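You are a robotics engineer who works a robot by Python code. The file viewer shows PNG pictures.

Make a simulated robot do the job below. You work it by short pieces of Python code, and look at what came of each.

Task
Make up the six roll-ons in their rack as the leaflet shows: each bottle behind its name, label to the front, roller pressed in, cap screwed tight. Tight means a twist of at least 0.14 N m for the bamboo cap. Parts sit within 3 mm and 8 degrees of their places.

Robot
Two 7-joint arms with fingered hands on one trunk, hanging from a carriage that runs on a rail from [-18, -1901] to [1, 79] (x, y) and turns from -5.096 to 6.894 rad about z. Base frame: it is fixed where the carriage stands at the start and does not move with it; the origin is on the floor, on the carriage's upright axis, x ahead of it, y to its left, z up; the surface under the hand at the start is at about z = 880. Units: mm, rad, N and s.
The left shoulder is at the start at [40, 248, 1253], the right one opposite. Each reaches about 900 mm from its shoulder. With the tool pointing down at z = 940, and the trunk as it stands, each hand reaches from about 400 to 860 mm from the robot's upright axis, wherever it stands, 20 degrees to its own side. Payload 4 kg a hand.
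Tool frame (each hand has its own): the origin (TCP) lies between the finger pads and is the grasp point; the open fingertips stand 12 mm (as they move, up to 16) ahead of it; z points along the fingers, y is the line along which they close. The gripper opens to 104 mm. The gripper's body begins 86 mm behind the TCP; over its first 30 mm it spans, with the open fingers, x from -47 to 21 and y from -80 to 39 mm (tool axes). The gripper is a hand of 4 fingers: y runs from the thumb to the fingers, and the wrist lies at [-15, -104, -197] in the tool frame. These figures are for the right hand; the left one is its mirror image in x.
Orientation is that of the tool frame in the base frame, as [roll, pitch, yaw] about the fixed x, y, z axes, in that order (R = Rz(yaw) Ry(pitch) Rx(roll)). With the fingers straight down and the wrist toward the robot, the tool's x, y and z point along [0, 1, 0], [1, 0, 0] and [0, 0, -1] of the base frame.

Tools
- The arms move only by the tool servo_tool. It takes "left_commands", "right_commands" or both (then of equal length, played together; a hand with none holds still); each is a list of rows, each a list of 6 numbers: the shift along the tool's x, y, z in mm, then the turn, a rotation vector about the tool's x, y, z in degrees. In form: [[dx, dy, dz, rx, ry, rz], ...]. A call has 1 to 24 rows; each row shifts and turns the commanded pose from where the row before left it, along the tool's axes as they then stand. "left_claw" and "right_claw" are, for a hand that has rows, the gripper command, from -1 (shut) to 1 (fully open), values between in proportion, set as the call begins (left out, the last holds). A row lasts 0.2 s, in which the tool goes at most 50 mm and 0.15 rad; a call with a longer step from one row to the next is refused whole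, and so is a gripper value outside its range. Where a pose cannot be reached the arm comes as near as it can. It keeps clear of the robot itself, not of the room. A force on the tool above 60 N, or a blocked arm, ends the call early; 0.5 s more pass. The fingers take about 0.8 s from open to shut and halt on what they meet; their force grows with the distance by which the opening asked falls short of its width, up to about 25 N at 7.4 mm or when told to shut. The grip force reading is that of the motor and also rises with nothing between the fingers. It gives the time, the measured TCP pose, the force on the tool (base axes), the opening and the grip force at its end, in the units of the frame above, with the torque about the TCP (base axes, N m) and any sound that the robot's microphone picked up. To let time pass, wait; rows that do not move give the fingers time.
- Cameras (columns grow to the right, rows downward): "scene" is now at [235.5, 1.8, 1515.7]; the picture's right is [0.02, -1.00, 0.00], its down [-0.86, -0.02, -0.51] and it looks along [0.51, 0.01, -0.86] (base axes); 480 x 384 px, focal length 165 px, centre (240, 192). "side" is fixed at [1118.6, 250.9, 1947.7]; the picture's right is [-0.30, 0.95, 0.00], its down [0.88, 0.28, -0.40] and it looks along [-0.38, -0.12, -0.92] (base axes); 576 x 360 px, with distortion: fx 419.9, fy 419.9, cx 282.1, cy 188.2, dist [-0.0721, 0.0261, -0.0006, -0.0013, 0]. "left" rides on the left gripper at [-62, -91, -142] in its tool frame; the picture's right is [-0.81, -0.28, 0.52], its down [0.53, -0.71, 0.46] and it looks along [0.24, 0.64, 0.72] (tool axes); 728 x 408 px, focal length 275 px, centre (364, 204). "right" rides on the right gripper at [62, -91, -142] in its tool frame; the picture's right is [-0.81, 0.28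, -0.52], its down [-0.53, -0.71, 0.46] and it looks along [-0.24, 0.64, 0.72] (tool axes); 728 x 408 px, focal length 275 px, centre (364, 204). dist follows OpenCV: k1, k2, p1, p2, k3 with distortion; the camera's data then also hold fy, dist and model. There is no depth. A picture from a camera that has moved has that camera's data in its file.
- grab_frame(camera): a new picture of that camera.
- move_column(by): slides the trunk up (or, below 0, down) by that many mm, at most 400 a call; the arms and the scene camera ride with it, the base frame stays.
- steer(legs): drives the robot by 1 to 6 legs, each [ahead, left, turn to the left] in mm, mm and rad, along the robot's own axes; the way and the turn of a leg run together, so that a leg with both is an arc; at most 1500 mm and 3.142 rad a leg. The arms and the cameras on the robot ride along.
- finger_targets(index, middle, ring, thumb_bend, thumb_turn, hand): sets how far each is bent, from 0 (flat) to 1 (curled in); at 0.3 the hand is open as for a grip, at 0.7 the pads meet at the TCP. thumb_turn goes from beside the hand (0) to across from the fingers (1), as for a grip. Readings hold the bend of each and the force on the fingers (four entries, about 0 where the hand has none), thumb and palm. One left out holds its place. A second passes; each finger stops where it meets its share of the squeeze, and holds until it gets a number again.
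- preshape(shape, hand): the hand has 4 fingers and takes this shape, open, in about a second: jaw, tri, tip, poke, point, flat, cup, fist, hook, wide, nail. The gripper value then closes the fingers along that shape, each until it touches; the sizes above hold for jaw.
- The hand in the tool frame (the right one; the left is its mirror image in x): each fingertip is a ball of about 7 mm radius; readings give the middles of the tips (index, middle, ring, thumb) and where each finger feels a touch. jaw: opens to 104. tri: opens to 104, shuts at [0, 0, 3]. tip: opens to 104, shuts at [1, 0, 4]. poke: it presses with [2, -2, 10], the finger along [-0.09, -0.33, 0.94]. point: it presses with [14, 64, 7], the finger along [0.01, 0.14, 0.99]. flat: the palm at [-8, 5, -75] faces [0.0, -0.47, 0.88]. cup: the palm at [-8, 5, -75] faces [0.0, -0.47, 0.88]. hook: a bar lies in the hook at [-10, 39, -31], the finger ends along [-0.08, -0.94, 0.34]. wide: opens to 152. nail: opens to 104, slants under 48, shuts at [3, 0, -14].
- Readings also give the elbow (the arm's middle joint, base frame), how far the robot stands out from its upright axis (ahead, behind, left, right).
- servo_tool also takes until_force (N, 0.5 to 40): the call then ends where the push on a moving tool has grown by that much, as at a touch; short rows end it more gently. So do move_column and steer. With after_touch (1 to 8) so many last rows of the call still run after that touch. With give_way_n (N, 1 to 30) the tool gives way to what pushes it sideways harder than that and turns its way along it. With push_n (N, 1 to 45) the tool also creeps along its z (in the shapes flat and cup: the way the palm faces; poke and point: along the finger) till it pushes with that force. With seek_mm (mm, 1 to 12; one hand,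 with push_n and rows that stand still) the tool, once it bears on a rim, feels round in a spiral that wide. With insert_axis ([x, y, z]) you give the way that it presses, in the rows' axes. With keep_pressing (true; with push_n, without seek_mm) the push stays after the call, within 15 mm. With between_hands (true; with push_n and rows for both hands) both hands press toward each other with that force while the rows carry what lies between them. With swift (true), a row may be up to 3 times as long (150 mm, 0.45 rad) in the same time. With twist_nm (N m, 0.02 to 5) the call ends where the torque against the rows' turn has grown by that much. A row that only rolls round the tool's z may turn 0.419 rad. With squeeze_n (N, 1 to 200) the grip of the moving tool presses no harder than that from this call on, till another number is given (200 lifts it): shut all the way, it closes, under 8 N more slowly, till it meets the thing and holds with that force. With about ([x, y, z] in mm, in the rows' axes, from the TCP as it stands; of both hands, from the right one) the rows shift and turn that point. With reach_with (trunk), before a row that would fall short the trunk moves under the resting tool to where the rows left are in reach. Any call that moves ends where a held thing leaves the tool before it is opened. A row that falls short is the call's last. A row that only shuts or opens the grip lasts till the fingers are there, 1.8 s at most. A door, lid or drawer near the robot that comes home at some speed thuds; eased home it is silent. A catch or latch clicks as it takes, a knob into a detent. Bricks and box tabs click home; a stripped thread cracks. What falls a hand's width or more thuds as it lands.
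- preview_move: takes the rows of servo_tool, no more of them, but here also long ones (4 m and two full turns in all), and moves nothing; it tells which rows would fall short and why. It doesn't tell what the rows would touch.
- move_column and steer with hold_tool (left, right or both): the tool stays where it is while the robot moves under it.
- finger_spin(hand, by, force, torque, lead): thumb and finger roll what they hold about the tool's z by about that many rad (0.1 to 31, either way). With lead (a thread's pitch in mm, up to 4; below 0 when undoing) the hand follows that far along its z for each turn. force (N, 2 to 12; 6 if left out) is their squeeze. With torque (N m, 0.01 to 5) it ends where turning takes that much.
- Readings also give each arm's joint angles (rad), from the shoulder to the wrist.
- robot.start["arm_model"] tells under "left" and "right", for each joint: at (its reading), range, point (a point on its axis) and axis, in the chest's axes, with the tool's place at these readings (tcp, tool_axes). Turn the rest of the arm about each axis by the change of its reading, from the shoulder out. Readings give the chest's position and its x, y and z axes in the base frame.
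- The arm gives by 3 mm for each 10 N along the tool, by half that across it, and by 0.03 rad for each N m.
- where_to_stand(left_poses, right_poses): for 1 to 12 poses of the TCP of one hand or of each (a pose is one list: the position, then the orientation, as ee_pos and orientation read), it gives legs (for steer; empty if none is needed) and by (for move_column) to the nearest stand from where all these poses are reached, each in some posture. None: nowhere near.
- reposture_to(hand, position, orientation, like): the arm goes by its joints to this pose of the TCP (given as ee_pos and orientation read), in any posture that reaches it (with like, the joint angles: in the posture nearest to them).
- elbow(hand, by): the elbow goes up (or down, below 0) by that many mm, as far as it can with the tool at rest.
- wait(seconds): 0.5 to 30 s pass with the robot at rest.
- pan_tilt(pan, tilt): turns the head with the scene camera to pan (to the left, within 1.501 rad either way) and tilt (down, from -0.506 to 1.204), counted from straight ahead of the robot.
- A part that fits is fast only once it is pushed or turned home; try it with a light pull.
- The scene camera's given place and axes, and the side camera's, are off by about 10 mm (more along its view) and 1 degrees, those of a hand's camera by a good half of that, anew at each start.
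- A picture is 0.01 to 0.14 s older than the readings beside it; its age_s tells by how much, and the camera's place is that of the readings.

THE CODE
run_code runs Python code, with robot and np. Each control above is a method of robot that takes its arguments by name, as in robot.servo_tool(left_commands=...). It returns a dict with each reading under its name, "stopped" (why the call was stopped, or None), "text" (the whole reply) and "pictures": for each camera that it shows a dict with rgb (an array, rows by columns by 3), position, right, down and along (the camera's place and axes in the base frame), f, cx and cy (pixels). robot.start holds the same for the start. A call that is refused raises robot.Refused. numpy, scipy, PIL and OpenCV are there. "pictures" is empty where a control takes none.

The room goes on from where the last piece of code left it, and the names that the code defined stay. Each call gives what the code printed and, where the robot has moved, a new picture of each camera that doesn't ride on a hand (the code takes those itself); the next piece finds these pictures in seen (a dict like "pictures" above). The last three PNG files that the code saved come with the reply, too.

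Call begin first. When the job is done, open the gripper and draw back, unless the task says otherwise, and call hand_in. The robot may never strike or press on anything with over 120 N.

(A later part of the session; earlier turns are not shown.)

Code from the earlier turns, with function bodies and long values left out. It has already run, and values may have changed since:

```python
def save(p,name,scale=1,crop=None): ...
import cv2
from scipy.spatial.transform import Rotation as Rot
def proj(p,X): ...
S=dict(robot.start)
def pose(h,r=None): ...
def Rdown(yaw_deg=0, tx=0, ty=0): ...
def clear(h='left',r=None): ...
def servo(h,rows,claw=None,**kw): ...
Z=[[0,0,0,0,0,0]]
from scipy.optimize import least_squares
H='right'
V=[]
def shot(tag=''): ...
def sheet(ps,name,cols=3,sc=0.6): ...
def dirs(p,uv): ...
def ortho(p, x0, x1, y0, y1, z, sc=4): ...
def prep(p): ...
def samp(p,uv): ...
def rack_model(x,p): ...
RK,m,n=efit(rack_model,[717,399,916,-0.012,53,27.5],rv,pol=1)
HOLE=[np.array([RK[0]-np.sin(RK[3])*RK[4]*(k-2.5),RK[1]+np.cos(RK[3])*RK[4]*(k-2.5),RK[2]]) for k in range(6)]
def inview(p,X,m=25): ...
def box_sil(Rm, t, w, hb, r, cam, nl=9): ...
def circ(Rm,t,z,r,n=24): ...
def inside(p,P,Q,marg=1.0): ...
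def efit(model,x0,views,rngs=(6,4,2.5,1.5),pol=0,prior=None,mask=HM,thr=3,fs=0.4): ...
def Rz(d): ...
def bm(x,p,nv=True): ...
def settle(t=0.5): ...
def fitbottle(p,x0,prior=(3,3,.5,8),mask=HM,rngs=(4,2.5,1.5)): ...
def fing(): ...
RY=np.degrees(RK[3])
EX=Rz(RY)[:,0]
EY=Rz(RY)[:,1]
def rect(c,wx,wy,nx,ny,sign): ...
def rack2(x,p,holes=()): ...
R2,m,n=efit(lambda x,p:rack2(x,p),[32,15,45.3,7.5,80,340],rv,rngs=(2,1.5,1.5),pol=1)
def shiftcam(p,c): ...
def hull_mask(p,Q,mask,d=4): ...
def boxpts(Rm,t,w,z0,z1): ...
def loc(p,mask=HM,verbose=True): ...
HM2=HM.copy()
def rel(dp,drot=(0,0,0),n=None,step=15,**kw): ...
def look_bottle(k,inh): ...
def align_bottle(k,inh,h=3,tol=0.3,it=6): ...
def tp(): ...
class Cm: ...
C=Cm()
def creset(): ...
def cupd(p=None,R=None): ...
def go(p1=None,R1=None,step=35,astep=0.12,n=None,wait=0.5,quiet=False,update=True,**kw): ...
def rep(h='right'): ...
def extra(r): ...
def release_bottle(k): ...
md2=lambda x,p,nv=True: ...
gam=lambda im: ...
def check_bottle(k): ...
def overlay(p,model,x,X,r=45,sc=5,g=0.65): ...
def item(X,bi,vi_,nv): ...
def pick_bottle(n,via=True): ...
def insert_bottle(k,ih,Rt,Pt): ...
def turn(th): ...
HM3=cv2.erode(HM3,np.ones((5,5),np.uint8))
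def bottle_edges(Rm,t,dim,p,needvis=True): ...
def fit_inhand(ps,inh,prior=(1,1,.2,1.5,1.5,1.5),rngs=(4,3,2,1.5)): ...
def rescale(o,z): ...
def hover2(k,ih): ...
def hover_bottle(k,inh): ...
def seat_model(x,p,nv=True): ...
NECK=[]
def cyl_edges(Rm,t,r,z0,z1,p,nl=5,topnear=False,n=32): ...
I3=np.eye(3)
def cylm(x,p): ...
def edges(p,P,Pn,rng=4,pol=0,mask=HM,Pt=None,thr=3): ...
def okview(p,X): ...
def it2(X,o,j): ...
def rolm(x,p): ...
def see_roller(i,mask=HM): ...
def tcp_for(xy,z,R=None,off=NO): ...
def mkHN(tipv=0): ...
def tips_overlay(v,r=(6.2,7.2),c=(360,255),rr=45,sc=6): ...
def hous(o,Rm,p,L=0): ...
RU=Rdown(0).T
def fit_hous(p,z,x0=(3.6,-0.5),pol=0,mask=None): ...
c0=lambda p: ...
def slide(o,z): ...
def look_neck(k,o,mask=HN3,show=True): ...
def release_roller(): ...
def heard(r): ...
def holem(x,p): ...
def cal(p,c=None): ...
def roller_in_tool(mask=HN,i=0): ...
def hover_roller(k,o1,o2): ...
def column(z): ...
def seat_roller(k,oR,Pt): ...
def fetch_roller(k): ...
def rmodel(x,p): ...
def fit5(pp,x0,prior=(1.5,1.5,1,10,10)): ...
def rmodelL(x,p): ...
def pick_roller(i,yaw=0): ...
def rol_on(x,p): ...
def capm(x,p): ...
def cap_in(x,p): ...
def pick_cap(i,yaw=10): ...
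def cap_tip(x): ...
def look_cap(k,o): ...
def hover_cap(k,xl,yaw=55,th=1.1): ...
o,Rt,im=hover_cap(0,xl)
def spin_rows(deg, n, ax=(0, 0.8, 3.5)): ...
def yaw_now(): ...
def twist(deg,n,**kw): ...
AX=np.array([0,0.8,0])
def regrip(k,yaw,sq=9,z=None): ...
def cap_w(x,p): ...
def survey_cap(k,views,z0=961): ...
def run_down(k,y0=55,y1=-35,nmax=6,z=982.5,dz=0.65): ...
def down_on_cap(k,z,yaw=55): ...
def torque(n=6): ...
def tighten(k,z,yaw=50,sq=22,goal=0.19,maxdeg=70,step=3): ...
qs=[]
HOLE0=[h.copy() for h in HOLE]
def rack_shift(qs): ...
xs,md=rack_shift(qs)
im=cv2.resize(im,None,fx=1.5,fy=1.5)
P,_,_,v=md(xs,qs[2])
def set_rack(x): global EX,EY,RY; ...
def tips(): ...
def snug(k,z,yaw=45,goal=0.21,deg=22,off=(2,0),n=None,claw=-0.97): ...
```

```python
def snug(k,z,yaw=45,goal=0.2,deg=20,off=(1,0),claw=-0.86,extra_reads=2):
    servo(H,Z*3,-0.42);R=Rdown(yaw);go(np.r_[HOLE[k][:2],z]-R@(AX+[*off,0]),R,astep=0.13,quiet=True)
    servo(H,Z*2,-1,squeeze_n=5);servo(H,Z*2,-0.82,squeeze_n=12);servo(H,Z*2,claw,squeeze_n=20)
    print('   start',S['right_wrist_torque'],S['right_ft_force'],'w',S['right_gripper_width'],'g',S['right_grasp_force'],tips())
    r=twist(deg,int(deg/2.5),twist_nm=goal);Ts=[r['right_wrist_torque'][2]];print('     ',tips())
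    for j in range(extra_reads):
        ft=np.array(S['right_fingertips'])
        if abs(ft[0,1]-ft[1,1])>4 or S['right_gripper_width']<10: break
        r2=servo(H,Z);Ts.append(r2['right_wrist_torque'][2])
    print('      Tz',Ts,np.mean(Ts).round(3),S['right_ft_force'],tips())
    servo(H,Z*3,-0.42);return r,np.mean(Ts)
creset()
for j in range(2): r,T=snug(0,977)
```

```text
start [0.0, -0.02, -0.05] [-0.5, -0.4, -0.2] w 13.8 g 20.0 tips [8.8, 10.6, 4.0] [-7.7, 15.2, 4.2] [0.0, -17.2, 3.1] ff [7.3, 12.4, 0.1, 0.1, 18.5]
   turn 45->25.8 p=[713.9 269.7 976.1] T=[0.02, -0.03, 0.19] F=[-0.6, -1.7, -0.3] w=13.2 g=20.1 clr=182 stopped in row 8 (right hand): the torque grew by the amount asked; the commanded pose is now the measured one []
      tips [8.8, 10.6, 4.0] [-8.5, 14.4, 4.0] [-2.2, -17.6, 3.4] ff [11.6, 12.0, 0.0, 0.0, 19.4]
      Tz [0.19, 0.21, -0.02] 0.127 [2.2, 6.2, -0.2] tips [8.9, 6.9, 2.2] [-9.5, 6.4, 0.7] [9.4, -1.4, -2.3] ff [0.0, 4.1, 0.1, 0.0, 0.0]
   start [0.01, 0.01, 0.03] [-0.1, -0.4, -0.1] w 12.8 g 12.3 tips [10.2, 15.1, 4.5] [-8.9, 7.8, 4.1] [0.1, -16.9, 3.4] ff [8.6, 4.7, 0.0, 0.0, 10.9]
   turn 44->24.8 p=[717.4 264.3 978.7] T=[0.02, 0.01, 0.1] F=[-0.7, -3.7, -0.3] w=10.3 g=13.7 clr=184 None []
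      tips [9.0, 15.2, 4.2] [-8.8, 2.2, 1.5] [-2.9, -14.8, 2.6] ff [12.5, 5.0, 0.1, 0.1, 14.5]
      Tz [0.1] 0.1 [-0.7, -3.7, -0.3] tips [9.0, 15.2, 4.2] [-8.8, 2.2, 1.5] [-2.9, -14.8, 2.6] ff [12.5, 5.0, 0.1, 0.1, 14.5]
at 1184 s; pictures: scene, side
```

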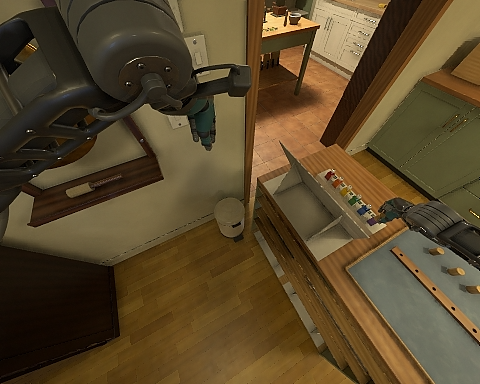

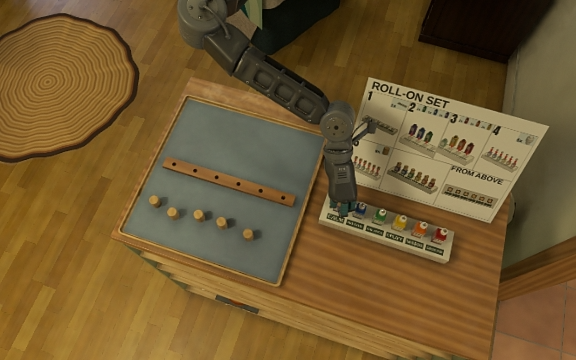

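```python
def cap_mask(p,k):
    return hull_mask(p,boxpts(I3,HOLE[k],27,36,76),HM2,2)
STACKH=72
def true_pose(k):
    p=cal(shot('n'));p0,R0=pose(H,p['S']);pr,Rr=pose(H);q=loc(p,HM2,False)
    if np.linalg.norm(q['tp']-(p0+pr)/2)>2.3: return (p0+pr)/2,Rr
    return (2*q['tp']+pr)/3,q['tR']
def centre(k,z,yaw,off=(0,0),reps=2):
    R=Rdown(yaw);P=np.r_[HOLE[k][:2],z]-R@(AX+[*off,0])
    C.n=0;C.nr=min(C.nr,1)
    for j in range(reps):
        go(P+[0,0,0.6*(reps-1-j)],R,astep=0.13,quiet=True,update=False);t,Rr=true_pose(k);cupd(t,Rr)
    if np.linalg.norm((C.p-P)[:2])>0.5: go(P,R,quiet=True)
    return P,R
def offs():
    ft=np.array(S['right_fingertips']);return (ft[0,1]-ft[1,1])/1.05,((ft[0,1]+ft[1,1])/2+ft[3,1])/2+1.6
def snug(k,z,yaw=45,goal=0.19,deg=20,claw=-0.86):
    servo(H,Z*3,-0.42);off=np.zeros(2)
    for t in range(3):
        centre(k,z,yaw,off)
        servo(H,Z*2,-1,squeeze_n=5);a=offs();servo(H,Z*2,-0.82,squeeze_n=11);b=offs();dx=(a[0]+b[0])/2
        print('   off',np.round(a,1),np.round(b,1),pose(H)[0],S['right_ft_force'])
        if abs(dx-0.3)<1.6: break
        servo(H,Z*3,-0.42);off[0]-=0.6*dx
    servo(H,Z*2,claw,squeeze_n=20);T0=S['right_wrist_torque'][2]
    r=twist(deg,int(deg/2.5),twist_nm=goal);Ts=[r['right_wrist_torque'][2]];print('     T0',T0,tips())
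    if abs(offs()[0])<3 and S['right_gripper_width']>11:
        r2=servo(H,Z);Ts.append(r2['right_wrist_torque'][2])
    print('      Tz',Ts,S['right_ft_force'],tips())
    servo(H,Z*3,-0.42);return r,Ts
r,T=snug(0,977)
```

```text
off [-1.  -0.4] [-1.  -0.4] [714.6 264.8 977.5] [0.5, 0.7, 0.0]
   turn 45->25.2 p=[712.9 266.4 977. ] T=[0.02, -0.02, 0.15] F=[0.0, 1.7, -0.7] w=12.6 g=18.0 clr=179 None []
     T0 -0.03 tips [9.9, 11.6, 4.4] [-9.9, 15.0, 3.4] [-4.1, -15.5, 2.7] ff [10.9, 8.4, 0.0, 0.0, 17.2]
      Tz [0.15] [0.0, 1.7, -0.7] tips [9.9, 11.6, 4.4] [-9.9, 15.0, 3.4] [-4.1, -15.5, 2.7] ff [10.9, 8.4, 0.0, 0.0, 17.2]
at 1194 s; pictures: scene, side
```

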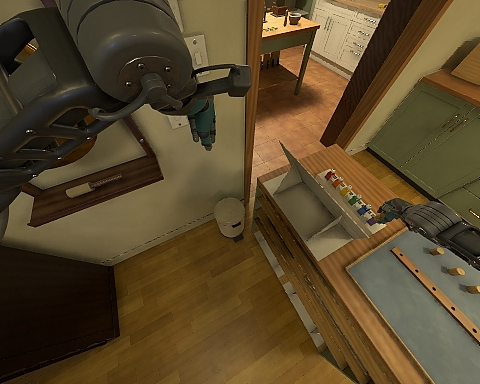

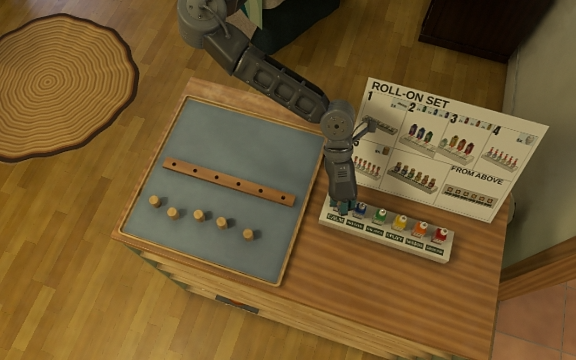

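```python
go(C.p+[0,0,55],step=12,quiet=True);servo(H,Z*2,-0.3)
def survey_rack(views=None):
    qs=[]
    for P,yw in views or [([707,237,1035],10),([697,197,1020],10),([740,260,1040],35),([770,300,1035],10),([770,360,1035],5),([760,430,1035],5)]:
        go(P,Rdown(yw),quiet=True);qs.append(cal(shot('c')))
    xs,md=rack_shift(qs);set_rack(xs);print('total',HOLE[0]-HOLE0[0],HOLE[5]-HOLE0[5]);return qs
qs=survey_rack()
q3=[loc(q) for q in qs[:3]]
x,m,n=efit(cap_w,[*HOLE[0][:2],954.5,0,0],q3,rngs=(5,3,2,1.5),prior=[3,3,4,.3,.3]);print(x[:2]-HOLE[0][:2],x[2:],m,n)
sheet([overlay(q,cap_w,x,x[:3]+[0,0,0],45,5) for q in q3],'a.png',3,1)
```

```text
rack shift [-1.271  0.544 -0.529] 0.27 [69, 52, 86, 145, 158, 120]
total [-2.892  0.031  0.   ] [-0.035 -0.021  0.   ]
   loc [ 1.15  0.09  0.32 -0.23 -1.14  1.54] med 0.06 73
   loc [ 0.44  0.94  0.02  0.15 -0.14  0.15] med 0.08 52
   loc [-0.12  0.57 -0.08  0.78  0.19 -0.34] med 0.1 85
[-1.213  0.126] [956.356   0.048   0.917] 0.28337847681393863 [42, 42, 47]
at 1206 s; pictures: scene, side, a.png
```

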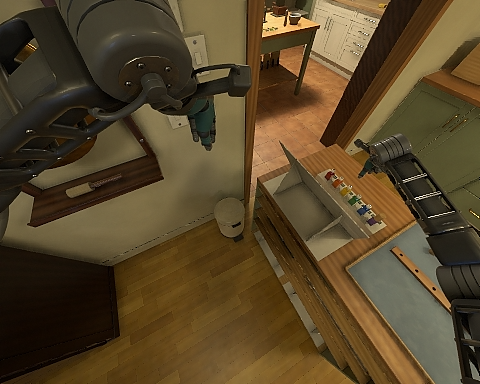

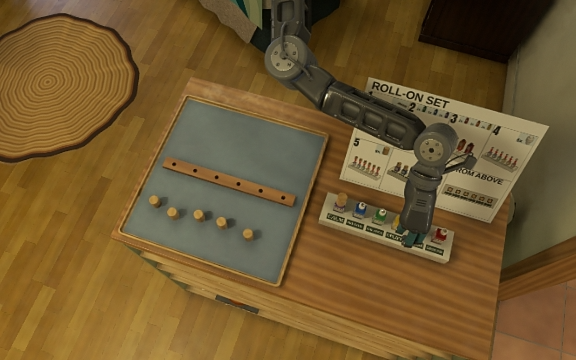

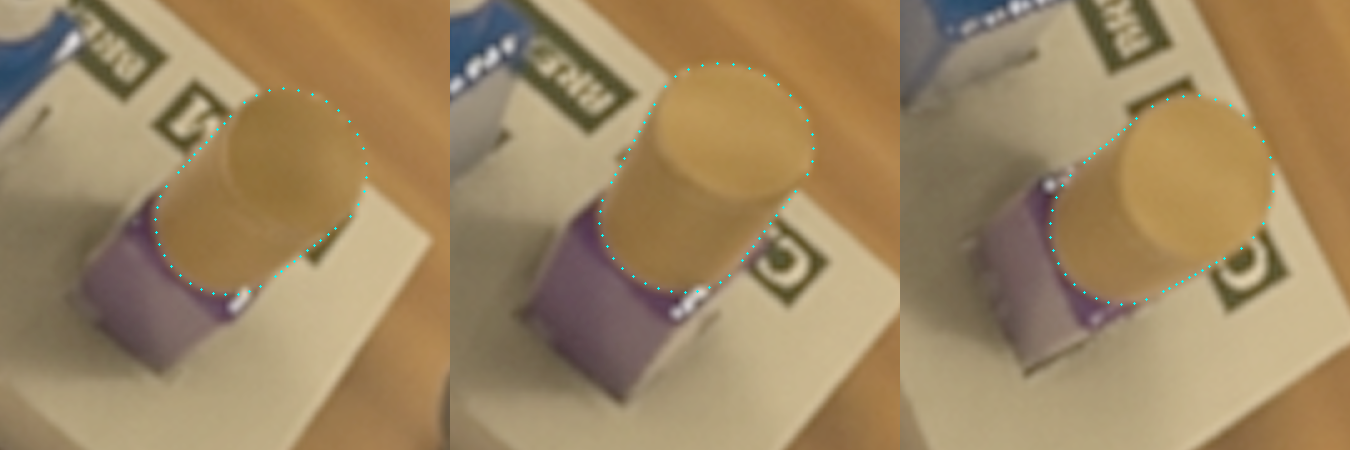

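```python
def fetch_cap(i,k,yawp=10,thp=0.9,thr=1.1,yaw=55):
    go([770,150,1045],Rdown(15),quiet=True);turn(thp);column(1300)
    servo(H,Z*3,-0.15,squeeze_n=14)
    xl,ims=pick_cap(i,yawp)
    assert 14<S['right_gripper_width']<19.5 and np.abs(xl[3:]).max()<5
    o,Rt,im=hover_cap(k,xl,yaw,thr)
    r=go(NECK[k]-Rt@o+[0,0,-9],Rt,step=2,until_force=2.5);e,q=look_cap(k,o);fing()
    x2=efit(cap_in,xl,[cal(V[-1])],rngs=(3,2,1.5),prior=[1,1,.1,3,3],mask=HM3)[0];print('   in hand',x2)
    pp=cal(V[-1]);sheet([ims[2],cv2.resize(im,(400,400)),overlay(pp,cap_in,x2,pose(H)[0]+[0,0,-15],50,4)],'a.png',3,1)
    return e
e=fetch_cap(1,1)
```

```text
turn None [-1.0, 72.4, 0.898] [1.5, 70.7, 1317.4]
t=1211.4 p=[ 769.6  147.4 1045. ] yaw=14.7 z=[-0.     0.003] F=[-0.35, 0.02, 0.2] T=[0.0, 0.01, 0.01] w=35.4 g=0.2 clr=283
column None [-0.0, 72.0, 1299.9] [0.59, 1.408, -0.649, 1.738, -2.253, 1.162, -2.115]
   seen [-1.8   0.79] 0.15 [30]
   seen [-2.1   0.34] 0.1 [30]
   seen [-1.02 -0.06] 0.11 [27]
t=1221.2 p=[853.2  64.7 910. ] yaw=9.8 z=[ 0.    -0.004] F=[-0.27, -0.08, 0.11] T=[-0.01, 0.02, 0.02] w=42.6 g=0.0 clr=365
   q [0.463, 1.302, -0.73, 1.312, -2.278, 0.805, -2.215]
t=1223.8 p=[853.2  64.7 910.1] yaw=9.8 z=[ 0.    -0.004] F=[-0.1, 0.08, 0.28] T=[0.0, 0.01, -0.01] w=15.3 g=12.6 clr=365
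   tips [[9.5, 13.2, 3.8], [-9.4, 14.1, 3.6], [-24.4, -3.8, -65.0], [0.0, -18.0, 2.9]] ff [6.8, 5.5, 0.0, 0.0, 11.6, 0.1] {'right_touch': [[7.7, 8.3, 4.1], [-6.2, 10.1, 4.2], None, [-0.2, -13.7, 2.8]]}
   grasp [ 0.682 -1.533  3.657  0.015 -0.039] 0.21 [27]
t=1225.9 p=[854.4  63.9 961. ] yaw=9.8 z=[ 0.    -0.004] F=[0.1, 0.26, -0.05] T=[-0.02, 0.02, -0.02] w=15.8 g=12.7 clr=369
   lifted [ 1.122 -1.711  3.651  1.332 -2.018] 0.16 [27]
   tips [[10.1, 12.7, 3.9], [-8.3, 14.0, 3.2], [-24.4, -3.8, -65.0], [-0.2, -18.3, 2.9]] ff [6.4, 5.6, 0.0, 0.0, 12.2, 0.0] {'right_touch': [[6.7, 9.2, 4.7], [-6.8, 11.1, 2.9], None, [0.3, -12.6, 2.5]]}
turn None [-1.9, 72.0, 1.107] [-0.0, 72.0, 1299.9]
t=1232.0 p=[ 768.   154.5 1047.4] yaw=20.6 z=[-0.004  0.003] F=[-0.06, 0.15, 0.04] T=[0.02, -0.01, -0.05] w=15.9 g=13.3 clr=288
column None [0.7, 70.3, 1319.1] [0.449, 1.913, -0.909, 1.855, -2.056, 0.703, -1.936]
   rim-neck [ 2.   -0.28 35.56] read [ 717.7  319.5 1025.2] true [ 718.9  320.5 1025.3]
   rim-neck [ 1.08  1.19 25.51] read [ 716.8  321.2 1014.3] true [ 718.   322.  1015.3]
   rim-neck [ 0.66  1.64 19.99] read [ 716.6  320.7 1008.6] true [ 717.4  322.3 1009.8]
   rim-neck [ 0.62  1.35 16.51] read [ 716.1  321.6 1006.6] true [ 717.4  322.  1006.3]
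[[0.5, -1.5, 3.6, 3.8, -1.5], [0.1, -1.5, 3.6, 2.4, -1.3], [0.2, -1.7, 3.6, 2.1, -1.0], [0.1, -1.6, 3.6, 1.8, -0.3]]
t=1240.1 p=[ 716.1  321.6 1006.6] yaw=54.9 z=[-0.006  0.027] F=[0.04, -0.28, 0.06] T=[-0.01, -0.01, -0.01] w=15.6 g=13.1 clr=223
[0.457, 1.426, -0.663, 1.672, -2.0, 0.763, -2.658] None
   STOP stopped in row 12 (right hand): the force on the tool changed by as much as was asked; the commanded pose now lies on the row's line, as far along as the tool got
t=1243.5 p=[717.8 320.4 986.3] yaw=54.9 z=[-0.007  0.026] F=[-0.67, -0.38, 1.26] T=[-0.01, -0.02, -0.01] w=15.1 g=14.1 clr=220
   rim-neck [ 0.41  1.5  -2.7 ] read [717.8 320.4 986.3] true [717.2 322.2 987.1]
   tips [[9.3, 12.7, 4.4], [-10.1, 14.3, 3.4], [-24.4, -3.8, -65.0], [0.6, -18.8, 3.3]] ff [7.5, 5.8, 0.0, 0.1, 13.3, 0.1] {'right_touch': [[6.5, 8.9, 4.1], [-7.1, 10.0, 3.1], None, [-0.7, -13.0, 3.4]]}
   in hand [ 0.786 -1.604  3.638  6.152 -0.097]
at 1243 s; pictures: scene, side, a.png
```

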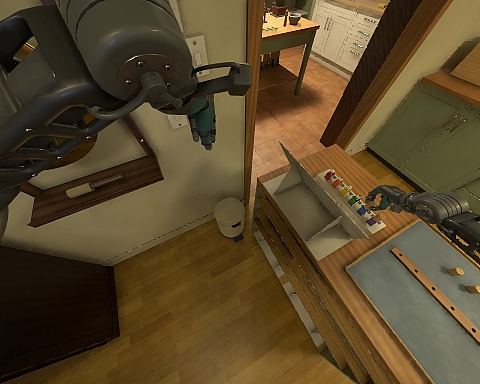

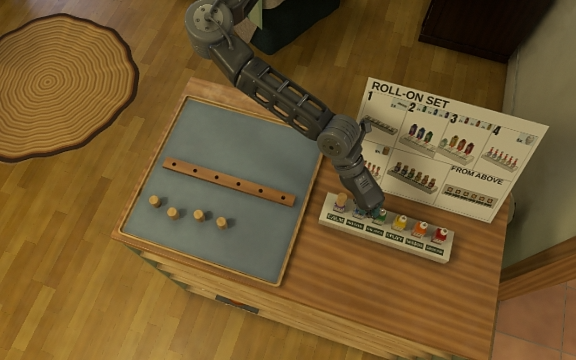

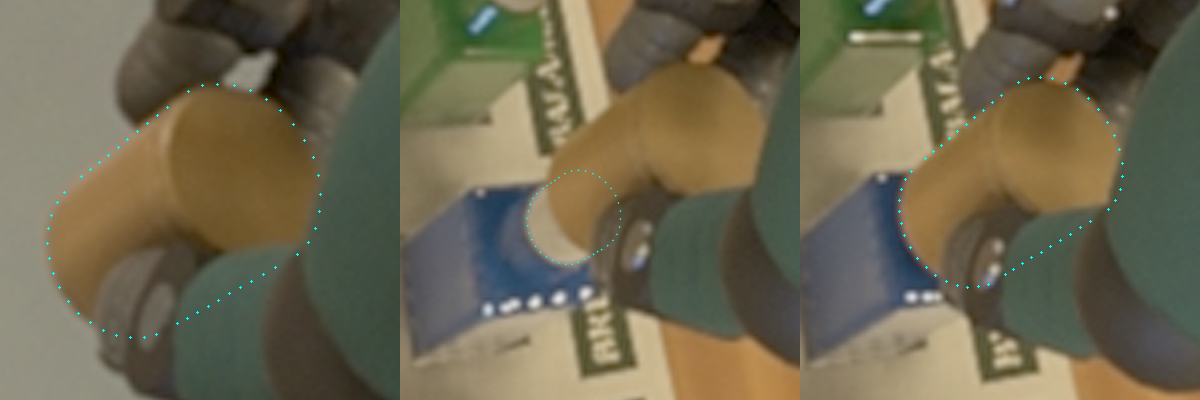

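```python
def touch_centre():
    t=S.get('right_touch');P=np.array([t[j][:2] for j in (0,1,3) if t and t[j] is not None],float)
    if len(P)<3: return np.array([0,0.5])
    return least_squares(lambda c:np.linalg.norm(P-c,axis=1)-12,[0,0]).x
def twist(deg,n,ax=None,**kw):
    ax=(*touch_centre(),3.5) if ax is None else ax
    rows,p,R=spin_rows(deg,n,ax);y0=yaw_now();r=servo(H,rows,**kw);T=r['right_wrist_torque'];F=r['right_ft_force']
    if r['stopped'] or 'push_n' in kw: creset()
    else: C.p,C.R=p,R
    print(f"   turn {y0:.0f}->{yaw_now():.1f} p={pose(H)[0]} T={T} F={F} w={S['right_gripper_width']} dx={offs()[0]:.1f} clr={clear(H):.0f}",(r['stopped'] or '')[30:70],heard(r) or '');return r
def regrip(k,yaw,sq=9,z=None):
    servo(H,Z*3,-0.42)
    R=Rdown(yaw);P=np.r_[HOLE[k][:2],z]-R@AX
    go(P,R,astep=0.13,quiet=True,update=False);t,Rr=true_pose(k);C.n=0;cupd(t,Rr)
    if np.linalg.norm((C.p-P)[:2])>1.0: go(P,R,quiet=True)
    servo(H,Z*2,-1,squeeze_n=5);servo(H,Z*2,-0.84,squeeze_n=sq)
def screw(k,y0=55,y1=-35,first=True,nmax=18,tot=0):
    if first:
        servo(H,Z*2,-0.84,squeeze_n=9);r=twist(y0-y1,int((y0-y1)/5),push_n=2.5,twist_nm=0.08);tot+=y0-yaw_now()
        if r['stopped']: print('early stop',tot);return tot
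    for s_ in range(nmax):
        z=983.5-min(tot,1100)/360*2.2
        regrip(k,y0,z=z)
        r=twist(y0-y1,int((y0-y1)/5),push_n=2,twist_nm=0.08);tot+=y0-yaw_now()
        if r['stopped'] or S['right_gripper_width']<11 or tot>1330: break
    print('turned',round(tot));return tot
go(C.p+[-0.3,-1.2,1.5],quiet=True);r=go(C.p+[0,0,-6],step=1.5,until_force=2.5);e,q=look_cap(1,o)
tot=screw(1)
```

```text
STOP stopped in row 4 (right hand): the force on the tool changed by as much as was asked; the commanded pose now lies on the row's line, as far along as the tool got
t=1246.7 p=[716.4 318.9 986.9] yaw=54.9 z=[-0.007  0.026] F=[0.06, -0.28, 0.74] T=[0.02, 0.03, -0.02] w=15.1 g=13.9 clr=220
   rim-neck [ 1.18  2.1  -2.52] read [716.4 318.9 986.9] true [717.5 320.9 987.1]
   turn 55->-35.0 p=[717.5 318.3 985. ] T=[0.02, 0.03, 0.0] F=[-0.6, -1.1, 3.1] w=15.7 dx=-2.3 clr=137  
   turn 55->-34.9 p=[717.  318.6 982. ] T=[0.01, -0.01, 0.01] F=[-0.9, 0.9, 2.0] w=15.5 dx=-1.5 clr=144  
   turn 55->-35.1 p=[716.6 319.3 982.3] T=[0.01, 0.0, 0.0] F=[-0.8, -0.5, 1.7] w=15.6 dx=-1.4 clr=146  
   turn 55->-35.1 p=[713.7 319.7 979.9] T=[0.02, -0.07, 0.06] F=[0.7, -1.4, 1.9] w=16.3 dx=-1.6 clr=145  
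   turn 55->-35.1 p=[715.8 320.6 979.8] T=[-0.05, 0.0, -0.02] F=[0.6, -0.7, 1.2] w=15.2 dx=-2.7 clr=147  
   turn 55->-34.9 p=[716.  318.8 978.2] T=[-0.02, 0.02, 0.01] F=[-0.5, -0.4, 2.8] w=16.4 dx=-1.0 clr=146  
   turn 55->-35.1 p=[716.4 318.  978.4] T=[0.02, 0.05, 0.03] F=[-0.9, 1.0, 1.9] w=17.0 dx=-0.1 clr=147  
   turn 55->-34.8 p=[715.7 317.5 978.7] T=[0.01, 0.0, 0.03] F=[1.0, -0.8, 0.5] w=17.9 dx=-0.8 clr=145  
   turn 55->-34.9 p=[717.7 319.8 978.7] T=[-0.02, -0.01, -0.01] F=[1.3, 0.8, 1.8] w=16.7 dx=-3.8 clr=147  
   turn 55->-34.9 p=[718.5 318.6 976.7] T=[0.02, 0.01, 0.04] F=[-1.4, 1.1, 1.1] w=18.1 dx=-4.9 clr=148  
   turn 55->-35.0 p=[713.7 318.5 978.5] T=[0.0, -0.03, 0.02] F=[1.5, 0.1, 0.7] w=17.9 dx=-3.1 clr=145  
   turn 55->-35.2 p=[714.3 318.  975.8] T=[-0.01, -0.02, 0.02] F=[0.9, 1.1, 2.9] w=16.1 dx=-0.4 clr=145  
   turn 55->33.4 p=[715.3 319.5 975.9] T=[0.0, -0.02, 0.1] F=[-1.6, -1.7, 0.8] w=18.7 dx=-2.0 clr=183  the torque grew by the amount asked; th 
turned 1102
at 1393 s; pictures: scene, side
```

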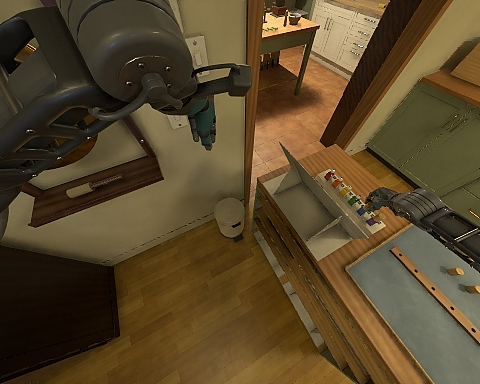

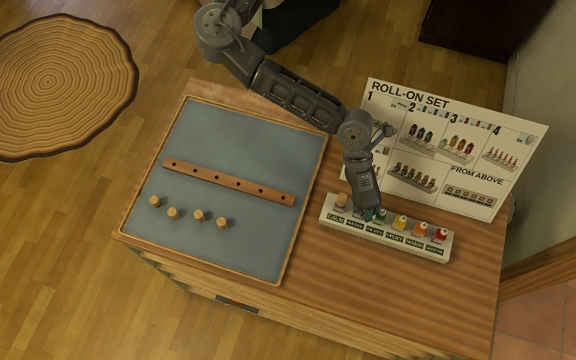

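```python
def snug(k,z=977,yaw=45,goal=0.19,deg=25,claw=-0.87):
    servo(H,Z*3,-0.42);off=np.array([0.8,0.])
    for t in range(4):
        centre(k,z,yaw,off)
        servo(H,Z*2,-1,squeeze_n=5);a=offs();servo(H,Z*2,-0.82,squeeze_n=11);b=offs();dx=(a[0]+b[0])/2
        print('   off',np.round(a,1),np.round(b,1),pose(H)[0],S['right_ft_force'])
        if abs(dx-0.9)<1.5: break
        servo(H,Z*3,-0.42);off[0]-=0.6*(dx-0.9)
    else: return None,[0]
    servo(H,Z*2,claw,squeeze_n=20);T0=S['right_wrist_torque'][2]
    r=twist(deg,int(deg/2.5),twist_nm=goal);Ts=[r['right_wrist_torque'][2]];print('     T0',T0,tips())
    if abs(offs()[0])<3 and S['right_gripper_width']>11:
        r2=servo(H,Z);Ts.append(r2['right_wrist_torque'][2])
    print('      Tz',Ts,S['right_ft_force'],tips())
    servo(H,Z*3,-0.42);return r,Ts
r,T=snug(1)
```

```text
off [-1.   0.5] [0.4 0.4] [714.5 317.5 976.8] [0.4, 0.6, 0.1]
   turn 45->23.9 p=[714.5 317.8 976.5] T=[0.0, -0.01, 0.16] F=[-0.1, 0.2, 0.3] w=13.8 dx=-4.3 clr=171 : the torque grew by the amount asked; t 
     T0 0.0 tips [9.1, 12.2, 3.5] [-10.1, 16.7, 5.2] [-1.0, -16.5, 3.1] ff [11.0, 10.0, 0.0, 0.0, 20.0]
      Tz [0.16] [-0.1, 0.2, 0.3] tips [9.1, 12.2, 3.5] [-10.1, 16.7, 5.2] [-1.0, -16.5, 3.1] ff [11.0, 10.0, 0.0, 0.0, 20.0]
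at 1405 s; pictures: scene, side
```

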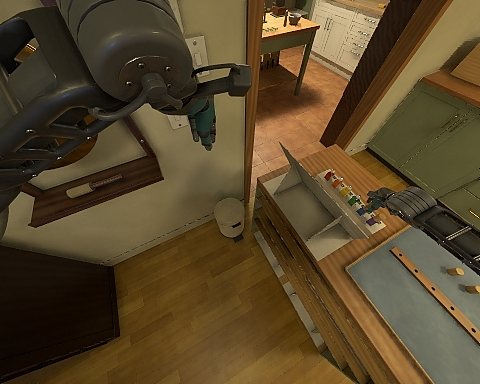

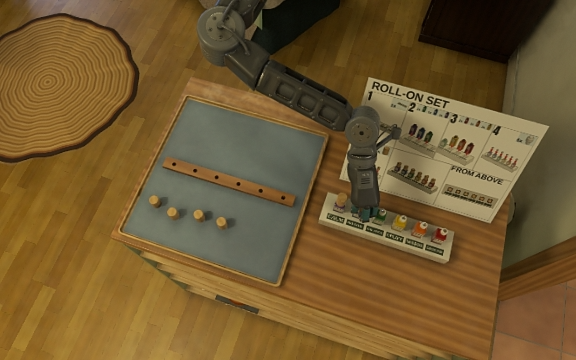

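```python
def snug(k,z=977,yaw=45,goal=0.21,deg=25,claw=-0.87,follow=3.5):
    servo(H,Z*3,-0.42);off=np.array([0.8,0.])
    for t in range(4):
        centre(k,z,yaw,off)
        servo(H,Z*2,-1,squeeze_n=5);a=offs();servo(H,Z*2,-0.82,squeeze_n=11);b=offs();dx=(a[0]+b[0])/2
        print('   off',np.round(a,1),np.round(b,1),pose(H)[0],S['right_ft_force'])
        if abs(dx-0.4)<1.5: break
        servo(H,Z*3,-0.42);off[0]-=0.6*(dx-0.4)
    else: return None,[0]
    servo(H,Z*2,claw,squeeze_n=20);T0=S['right_wrist_torque'][2]
    n=int(deg/2.5);rows,p,R=spin_rows(deg,n,(*touch_centre(),3.5));fl=max(0,follow-0.8*dx)
    for row in rows[:7]: row[0]-=fl/7
    y0=yaw_now();r=servo(H,rows,twist_nm=goal);creset();Ts=[r['right_wrist_torque'][2]]
    print(f"   turned {y0-yaw_now():.1f} T0={T0} F={r['right_ft_force']} dx={offs()[0]:.1f}",'TORQUE STOP' if r['stopped'] and 'torque' in r['stopped'] else r['stopped'],heard(r),tips())
    for j in range(2):
        if abs(offs()[0])<3 and S['right_gripper_width']>11:
            r2=servo(H,Z);Ts.append(r2['right_wrist_torque'][2])
    print('      Tz',Ts,S['right_ft_force'],tips())
    servo(H,Z*3,-0.42);return r,Ts
r,T=snug(1)
```

```text
off [0.3 0.3] [-0.3  0.5] [714.8 317.4 977.9] [0.5, -0.6, -0.1]
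   turned 20.4 T0=0.01 F=[0.2, 2.6, -0.2] dx=-1.3 TORQUE STOP [] tips [9.5, 13.4, 4.5] [-7.7, 14.8, 3.8] [-1.8, -16.5, 3.2] ff [12.0, 11.1, 0.1, 0.0, 19.4]
      Tz [0.21, 0.24, 0.23] [0.7, 3.0, 0.9] tips [8.8, 13.8, 3.5] [-7.7, 14.8, 3.8] [0.1, -16.3, 2.2] ff [12.7, 11.7, 0.0, 0.0, 20.1]
at 1416 s; pictures: scene, side
```

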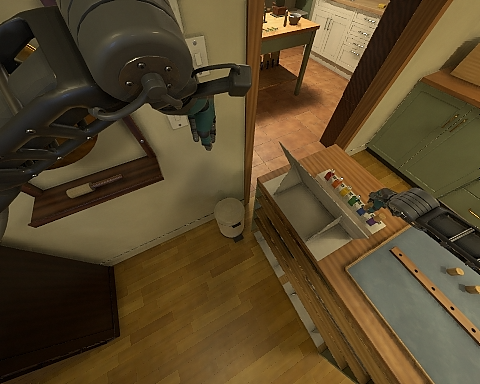

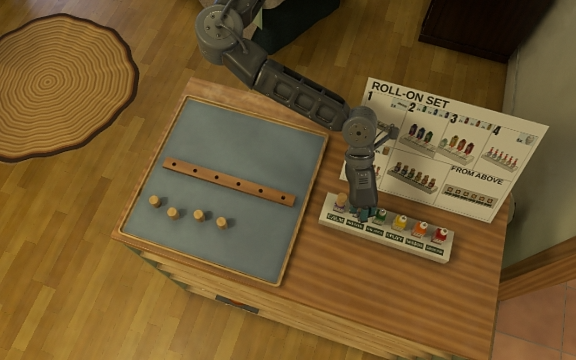

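```python
go(C.p+[0,0,50],step=12,quiet=True)
go([*HOLE[0][:2],1030],Rdown(45),quiet=True);down_on_cap(0,978,45)
r,T=snug(0,follow=3.0,goal=0.2)
go(C.p+[0,0,55],step=12,quiet=True);servo(H,Z*2,-0.3)
qs=survey_rack()
```

```text
off [-1.  -0.1] [-2.   0.6] [712.6 264.9 976.5] [0.5, -0.2, -0.6]
   off [0.9 0.4] [0.9 1.1] [715.9 265.4 976.8] [0.3, 0.4, 0.0]
   turned 20.0 T0=0.0 F=[0.5, 0.2, -0.3] dx=-0.8 TORQUE STOP [] tips [9.1, 14.4, 4.1] [-8.1, 15.2, 4.1] [-1.8, -15.7, 3.4] ff [13.5, 10.7, 0.0, 0.0, 19.5]
      Tz [0.18, 0.21, 0.21] [-0.5, 2.5, -0.3] tips [8.4, 14.2, 3.8] [-9.0, 14.8, 3.4] [-0.7, -15.8, 2.8] ff [13.3, 9.3, 0.1, 0.0, 19.1]
rack shift [-0.577 -0.285  0.086] 0.42 [69, 51, 88, 150, 82, 83]
total [-3.273 -0.258  0.   ] [-0.807 -0.302  0.   ]
at 1454 s; pictures: scene, side
```

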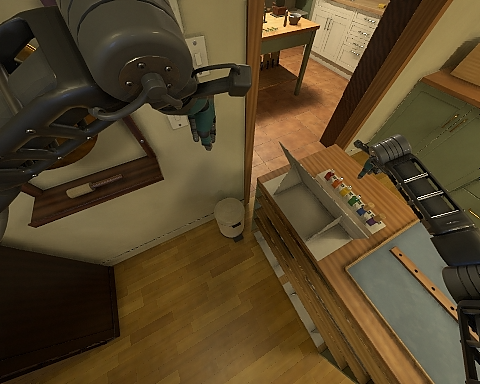

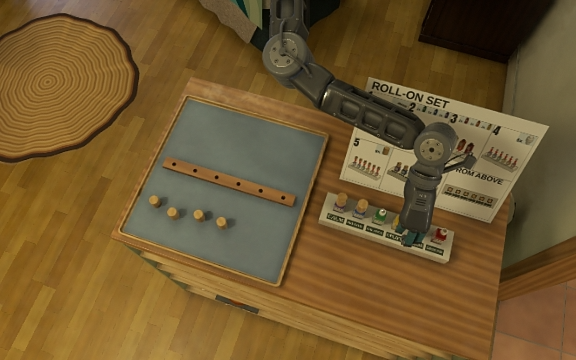

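```python
def hover_cap(k,xl,yaw=55,th=1.1):
    go([*C.p[:2],1040],quiet=True);go([770,150,1045],Rdown(20),quiet=True);turn(th);column(1320)
    o,Rm=cap_tip(xl*[1,1,1,.6,.6]);Rt=Rdown(yaw)@Rm.T
    go(NECK[k]-Rt@o+[0,0,60],Rt,quiet=True);C.n=0;xs=[]
    for h in (40,28,21,17):
        go(NECK[k]-Rt@o+[0,0,h],Rt,quiet=True,update=False);e,q=look_cap(k,o);cupd(q['tp'],q['tR']);C.n=min(C.n,2)
        xs.append(efit(cap_in,xl,[cal(V[-1])],rngs=(2,1.5),prior=[1,1,.1,1,1],mask=HM3)[0])
    print(np.round(xs,1).tolist());rep();print(S['right_joint angles'])
    return o,Rt,overlay(q,lambda x,p:rol_on(x,p),[*NECK[k][:2],966.6],NECK[k]+[0,0,15],50,6)
e=fetch_cap(2,2,thr=1.2)
```

```text
turn None [0.9, 71.0, 0.898] [0.9, 71.0, 1321.0]
t=1459.7 p=[ 772.   150.7 1045.7] yaw=14.8 z=[-0.002 -0.   ] F=[0.12, -0.16, -0.14] T=[-0.01, 0.0, -0.03] w=34.8 g=0.0 clr=283
column None [0.7, 71.0, 1299.5] [0.653, 1.422, -0.716, 1.738, -2.241, 1.161, -2.108]
   seen [-0.57 -0.2 ] 0.2 [30]
   seen [0.07 0.07] 0.15 [29]
   seen [-2.    0.73] 0.06 [28]
t=1470.2 p=[845.3 -11.7 909.5] yaw=10.1 z=[-0.003 -0.   ] F=[-0.31, 0.17, -0.01] T=[-0.01, 0.01, -0.04] w=42.0 g=0.1 clr=413
   q [0.405, 1.532, -0.909, 1.388, -2.115, 0.586, -2.161]
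t=1473.0 p=[845.3 -11.6 909.5] yaw=10.1 z=[-0.003 -0.   ] F=[-0.01, -0.08, -0.13] T=[-0.01, 0.0, 0.01] w=15.1 g=14.1 clr=413
   tips [[9.3, 13.7, 4.2], [-9.5, 14.2, 3.7], [-25.4, -5.5, -64.5], [0.1, -16.5, 2.6]] ff [6.3, 7.1, 0.0, 0.0, 12.9, 0.1] {'right_touch': [[7.0, 10.3, 4.6], [-6.4, 10.0, 4.0], None, [-0.3, -11.9, 2.7]]}
   grasp [ 1.078 -0.52   3.619  0.044 -0.049] 0.18 [28]
t=1475.9 p=[844.3 -12.1 960.8] yaw=10.1 z=[-0.003 -0.   ] F=[-0.27, 0.09, 0.18] T=[0.01, -0.04, -0.04] w=15.5 g=13.3 clr=416
   lifted [ 0.764 -0.508  3.612  1.987 -0.825] 0.11 [27]
   tips [[9.2, 12.4, 3.9], [-9.5, 14.2, 3.7], [-25.5, -4.0, -66.5], [0.1, -16.5, 2.6]] ff [7.1, 7.4, 0.0, 0.0, 13.9, 0.0] {'right_touch': [[5.9, 10.2, 3.8], [-6.9, 9.1, 3.9], None, [0.1, -11.8, 3.4]]}
turn None [-0.7, 70.9, 1.199] [1.0, 71.5, 1300.3]
t=1483.5 p=[ 770.3  148.9 1042.3] yaw=19.7 z=[ 0.004 -0.003] F=[0.64, 0.09, 0.03] T=[0.01, 0.01, 0.0] w=14.7 g=14.1 clr=288
column None [0.6, 72.4, 1319.7] [0.546, 2.053, -1.136, 1.899, -2.086, 0.597, -1.838]
   rim-neck [-0.68  1.91 40.01] read [ 715.3  371.  1030.3] true [ 716.   372.9 1029.7]
   rim-neck [ 0.26 -0.9  28.3 ] read [ 717.   367.8 1018.2] true [ 716.9  370.  1018. ]
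   rim-neck [ 0.42 -0.26 21.48] read [ 716.8  368.9 1010.8] true [ 717.1  370.7 1011.2]
   rim-neck [-0.61  0.71 17.88] read [ 715.3  369.8 1008.2] true [ 716.1  371.7 1007.6]
[[0.5, -1.0, 3.6, 4.2, 3.2], [0.4, -0.9, 3.6, 2.6, 3.5], [0.7, -1.2, 3.6, 3.9, 2.1], [0.9, -1.1, 3.6, 2.8, 2.4]]
t=1492.3 p=[ 715.3  369.8 1008.2] yaw=54.7 z=[0.007 0.023] F=[-0.04, 0.12, -0.01] T=[-0.02, -0.04, 0.01] w=15.9 g=9.9 clr=212
[0.496, 1.466, -0.73, 1.649, -2.03, 0.747, -2.566]
   STOP stopped in row 14 (right hand): the force on the tool changed by as much as was asked; the commanded pose now lies on the row's line, as far along as the tool got
t=1496.2 p=[717.6 370.8 985.8] yaw=54.7 z=[0.007 0.023] F=[-0.05, -0.62, 1.46] T=[0.01, 0.01, 0.0] w=15.9 g=11.4 clr=206
   rim-neck [ 0.86  1.61 -4.1 ] read [717.6 370.8 985.8] true [717.5 372.6 985.6]
   tips [[9.2, 12.4, 3.9], [-9.1, 13.8, 3.9], [-25.5, -4.0, -66.5], [0.6, -18.5, 3.5]] ff [6.3, 6.8, 0.0, 0.1, 11.7, 0.0] {'right_touch': [[6.3, 9.7, 3.3], [-6.2, 10.3, 5.0], None, [-0.4, -13.3, 2.9]]}
   in hand [ 0.738 -0.426  3.6    8.111  2.107]
at 1496 s; pictures: scene, side, a.png
```

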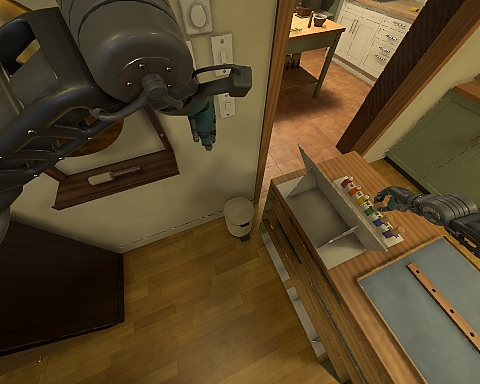

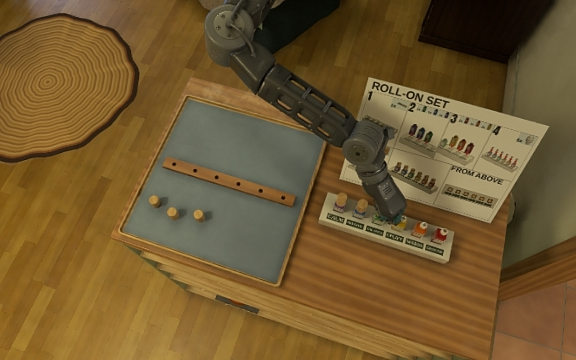

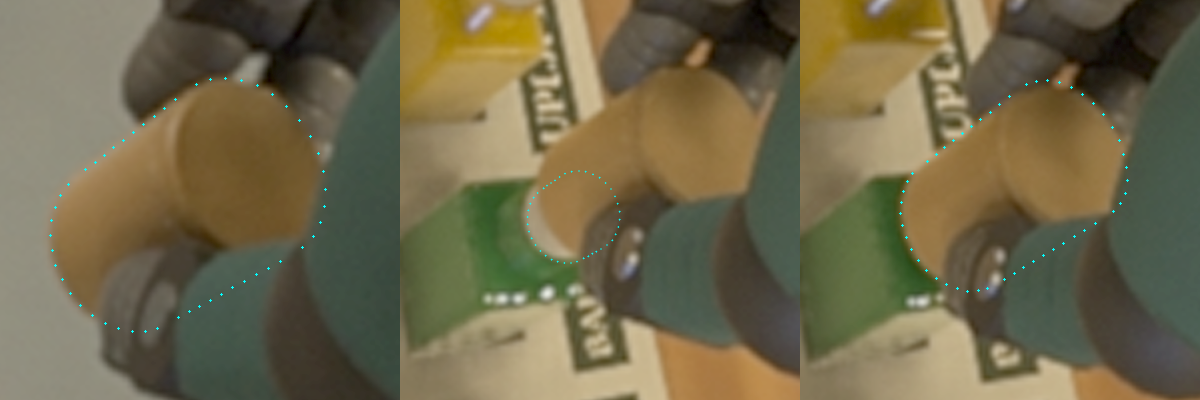

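```python
def level_cap(k):
    for t in range(4):
        pp=cal(shot('n'));x2=efit(cap_in,[0.8,-0.7,3.6,3,0],[pp],rngs=(3,2,1.5),prior=[1.5,1.5,.1,4,4],mask=HM3)[0]
        e,q=look_cap(k,x2[:3]);tilt=Rot.from_matrix(q['tR']@Rot.from_rotvec(np.radians([x2[3],x2[4],0])).as_matrix()@RU).apply([0,0,1.]);print('   in hand',x2,'tilt',np.degrees(tilt[:2]).round(1))
        if np.linalg.norm(e[:2])<0.9: break
        go(C.p+[-0.85*e[0],-0.85*e[1],1.0],quiet=True,update=False);go(C.p+[0,0,-5],step=1.5,until_force=2,quiet=True)
    return overlay(pp,cap_in,x2,pose(H)[0]+[0,0,-15],50,5)
im=level_cap(2);save(im,'a.png')
tot=screw(2)
if 1000<tot<1250: r,T=snug(2,follow=3.0,goal=0.2)
```

```text
rim-neck [ 0.83  1.68 15.91] read [717.6 370.8 985.8] true [717.6 372.6 985.6]
   in hand [ 0.802 -0.445  3.589  7.235  2.008] tilt [5.4 3.5]
   STOP stopped in row 3 (right hand): the force on the tool changed by as much as was asked; the commanded pose now lies on the row's line, as far along as the tool got
   rim-neck [ 0.32 -0.43 16.24] read [717.8 369.1 986.5] true [717.2 370.9 986. ]
   in hand [ 0.623 -0.883  3.597  5.991  1.75 ] tilt [4.4 2.6]
   turn 55->-35.1 p=[716.8 368.4 985.2] T=[-0.01, -0.01, 0.04] F=[0.3, -0.2, 3.4] w=16.4 dx=-0.7 clr=131  
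   turn 55->-35.1 p=[718.3 371.1 981.5] T=[0.01, 0.02, 0.07] F=[0.7, -0.6, 1.2] w=18.1 dx=-1.0 clr=137  
   turn 55->-35.1 p=[716.3 371.3 981.9] T=[0.01, -0.04, 0.02] F=[0.8, -0.7, 2.8] w=18.2 dx=-0.9 clr=139  
   turn 55->-35.1 p=[716.3 370.4 980. ] T=[-0.05, -0.01, 0.01] F=[0.8, 1.0, 1.3] w=16.3 dx=-4.5 clr=140  
   turn 55->-35.1 p=[720.5 372.4 979. ] T=[-0.02, 0.0, 0.03] F=[-2.2, -0.2, 2.9] w=16.9 dx=-3.6 clr=140  
   turn 55->-34.9 p=[717.5 372.3 979.5] T=[0.02, -0.02, 0.02] F=[-0.6, 0.9, 2.4] w=16.0 dx=-2.4 clr=140  
   turn 55->-34.9 p=[718.7 370.6 980.7] T=[0.02, -0.03, 0.03] F=[-0.1, 0.4, 0.9] w=16.0 dx=-3.7 clr=140  
   turn 55->-35.1 p=[717.1 370.7 977.5] T=[-0.01, -0.01, 0.04] F=[-0.1, -0.1, 1.3] w=17.2 dx=-1.2 clr=140  
   turn 55->-35.1 p=[718.4 373.2 976.8] T=[0.0, 0.0, 0.02] F=[0.9, -0.8, 2.4] w=16.3 dx=-1.2 clr=137  
   turn 55->-35.0 p=[718.  371.2 977.9] T=[-0.01, -0.02, 0.04] F=[-0.6, 0.1, 2.1] w=18.4 dx=-1.8 clr=141  
   turn 55->-34.7 p=[717.8 372.1 976.2] T=[0.0, -0.01, 0.03] F=[0.9, 0.9, 1.8] w=16.3 dx=-5.0 clr=139  
   turn 55->-35.2 p=[717.7 371.1 972.9] T=[0.02, 0.02, 0.03] F=[-1.8, 0.9, 1.9] w=19.0 dx=-1.8 clr=139  
   turn 55->10.9 p=[716.2 374.5 975.8] T=[0.01, 0.02, 0.14] F=[-1.1, -0.7, 0.7] w=18.3 dx=-3.8 clr=157 : the torque grew by the amount asked; t 
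turned 1124
   off [-2.8  0.6] [-2.2  0.7] [714.8 368.5 977.6] [0.1, -0.1, 1.1]
   off [-0.3 -0.2] [0.4 0.2] [717.3 368.9 976.3] [0.9, -0.5, -0.2]
   turned 22.4 T0=-0.01 F=[0.0, 2.2, 0.4] dx=-1.8 TORQUE STOP [] tips [9.8, 12.3, 3.9] [-8.6, 14.2, 4.1] [-0.9, -16.6, 2.7] ff [14.0, 7.5, 0.1, 0.0, 19.1]
      Tz [0.2, 0.21, 0.17] [-0.1, 3.0, -0.2] tips [10.0, 12.8, 5.7] [-8.6, 14.2, 4.1] [-0.9, -16.6, 2.7] ff [15.3, 7.5, 0.1, 0.0, 19.0]
at 1664 s; pictures: scene, side, a.png
```

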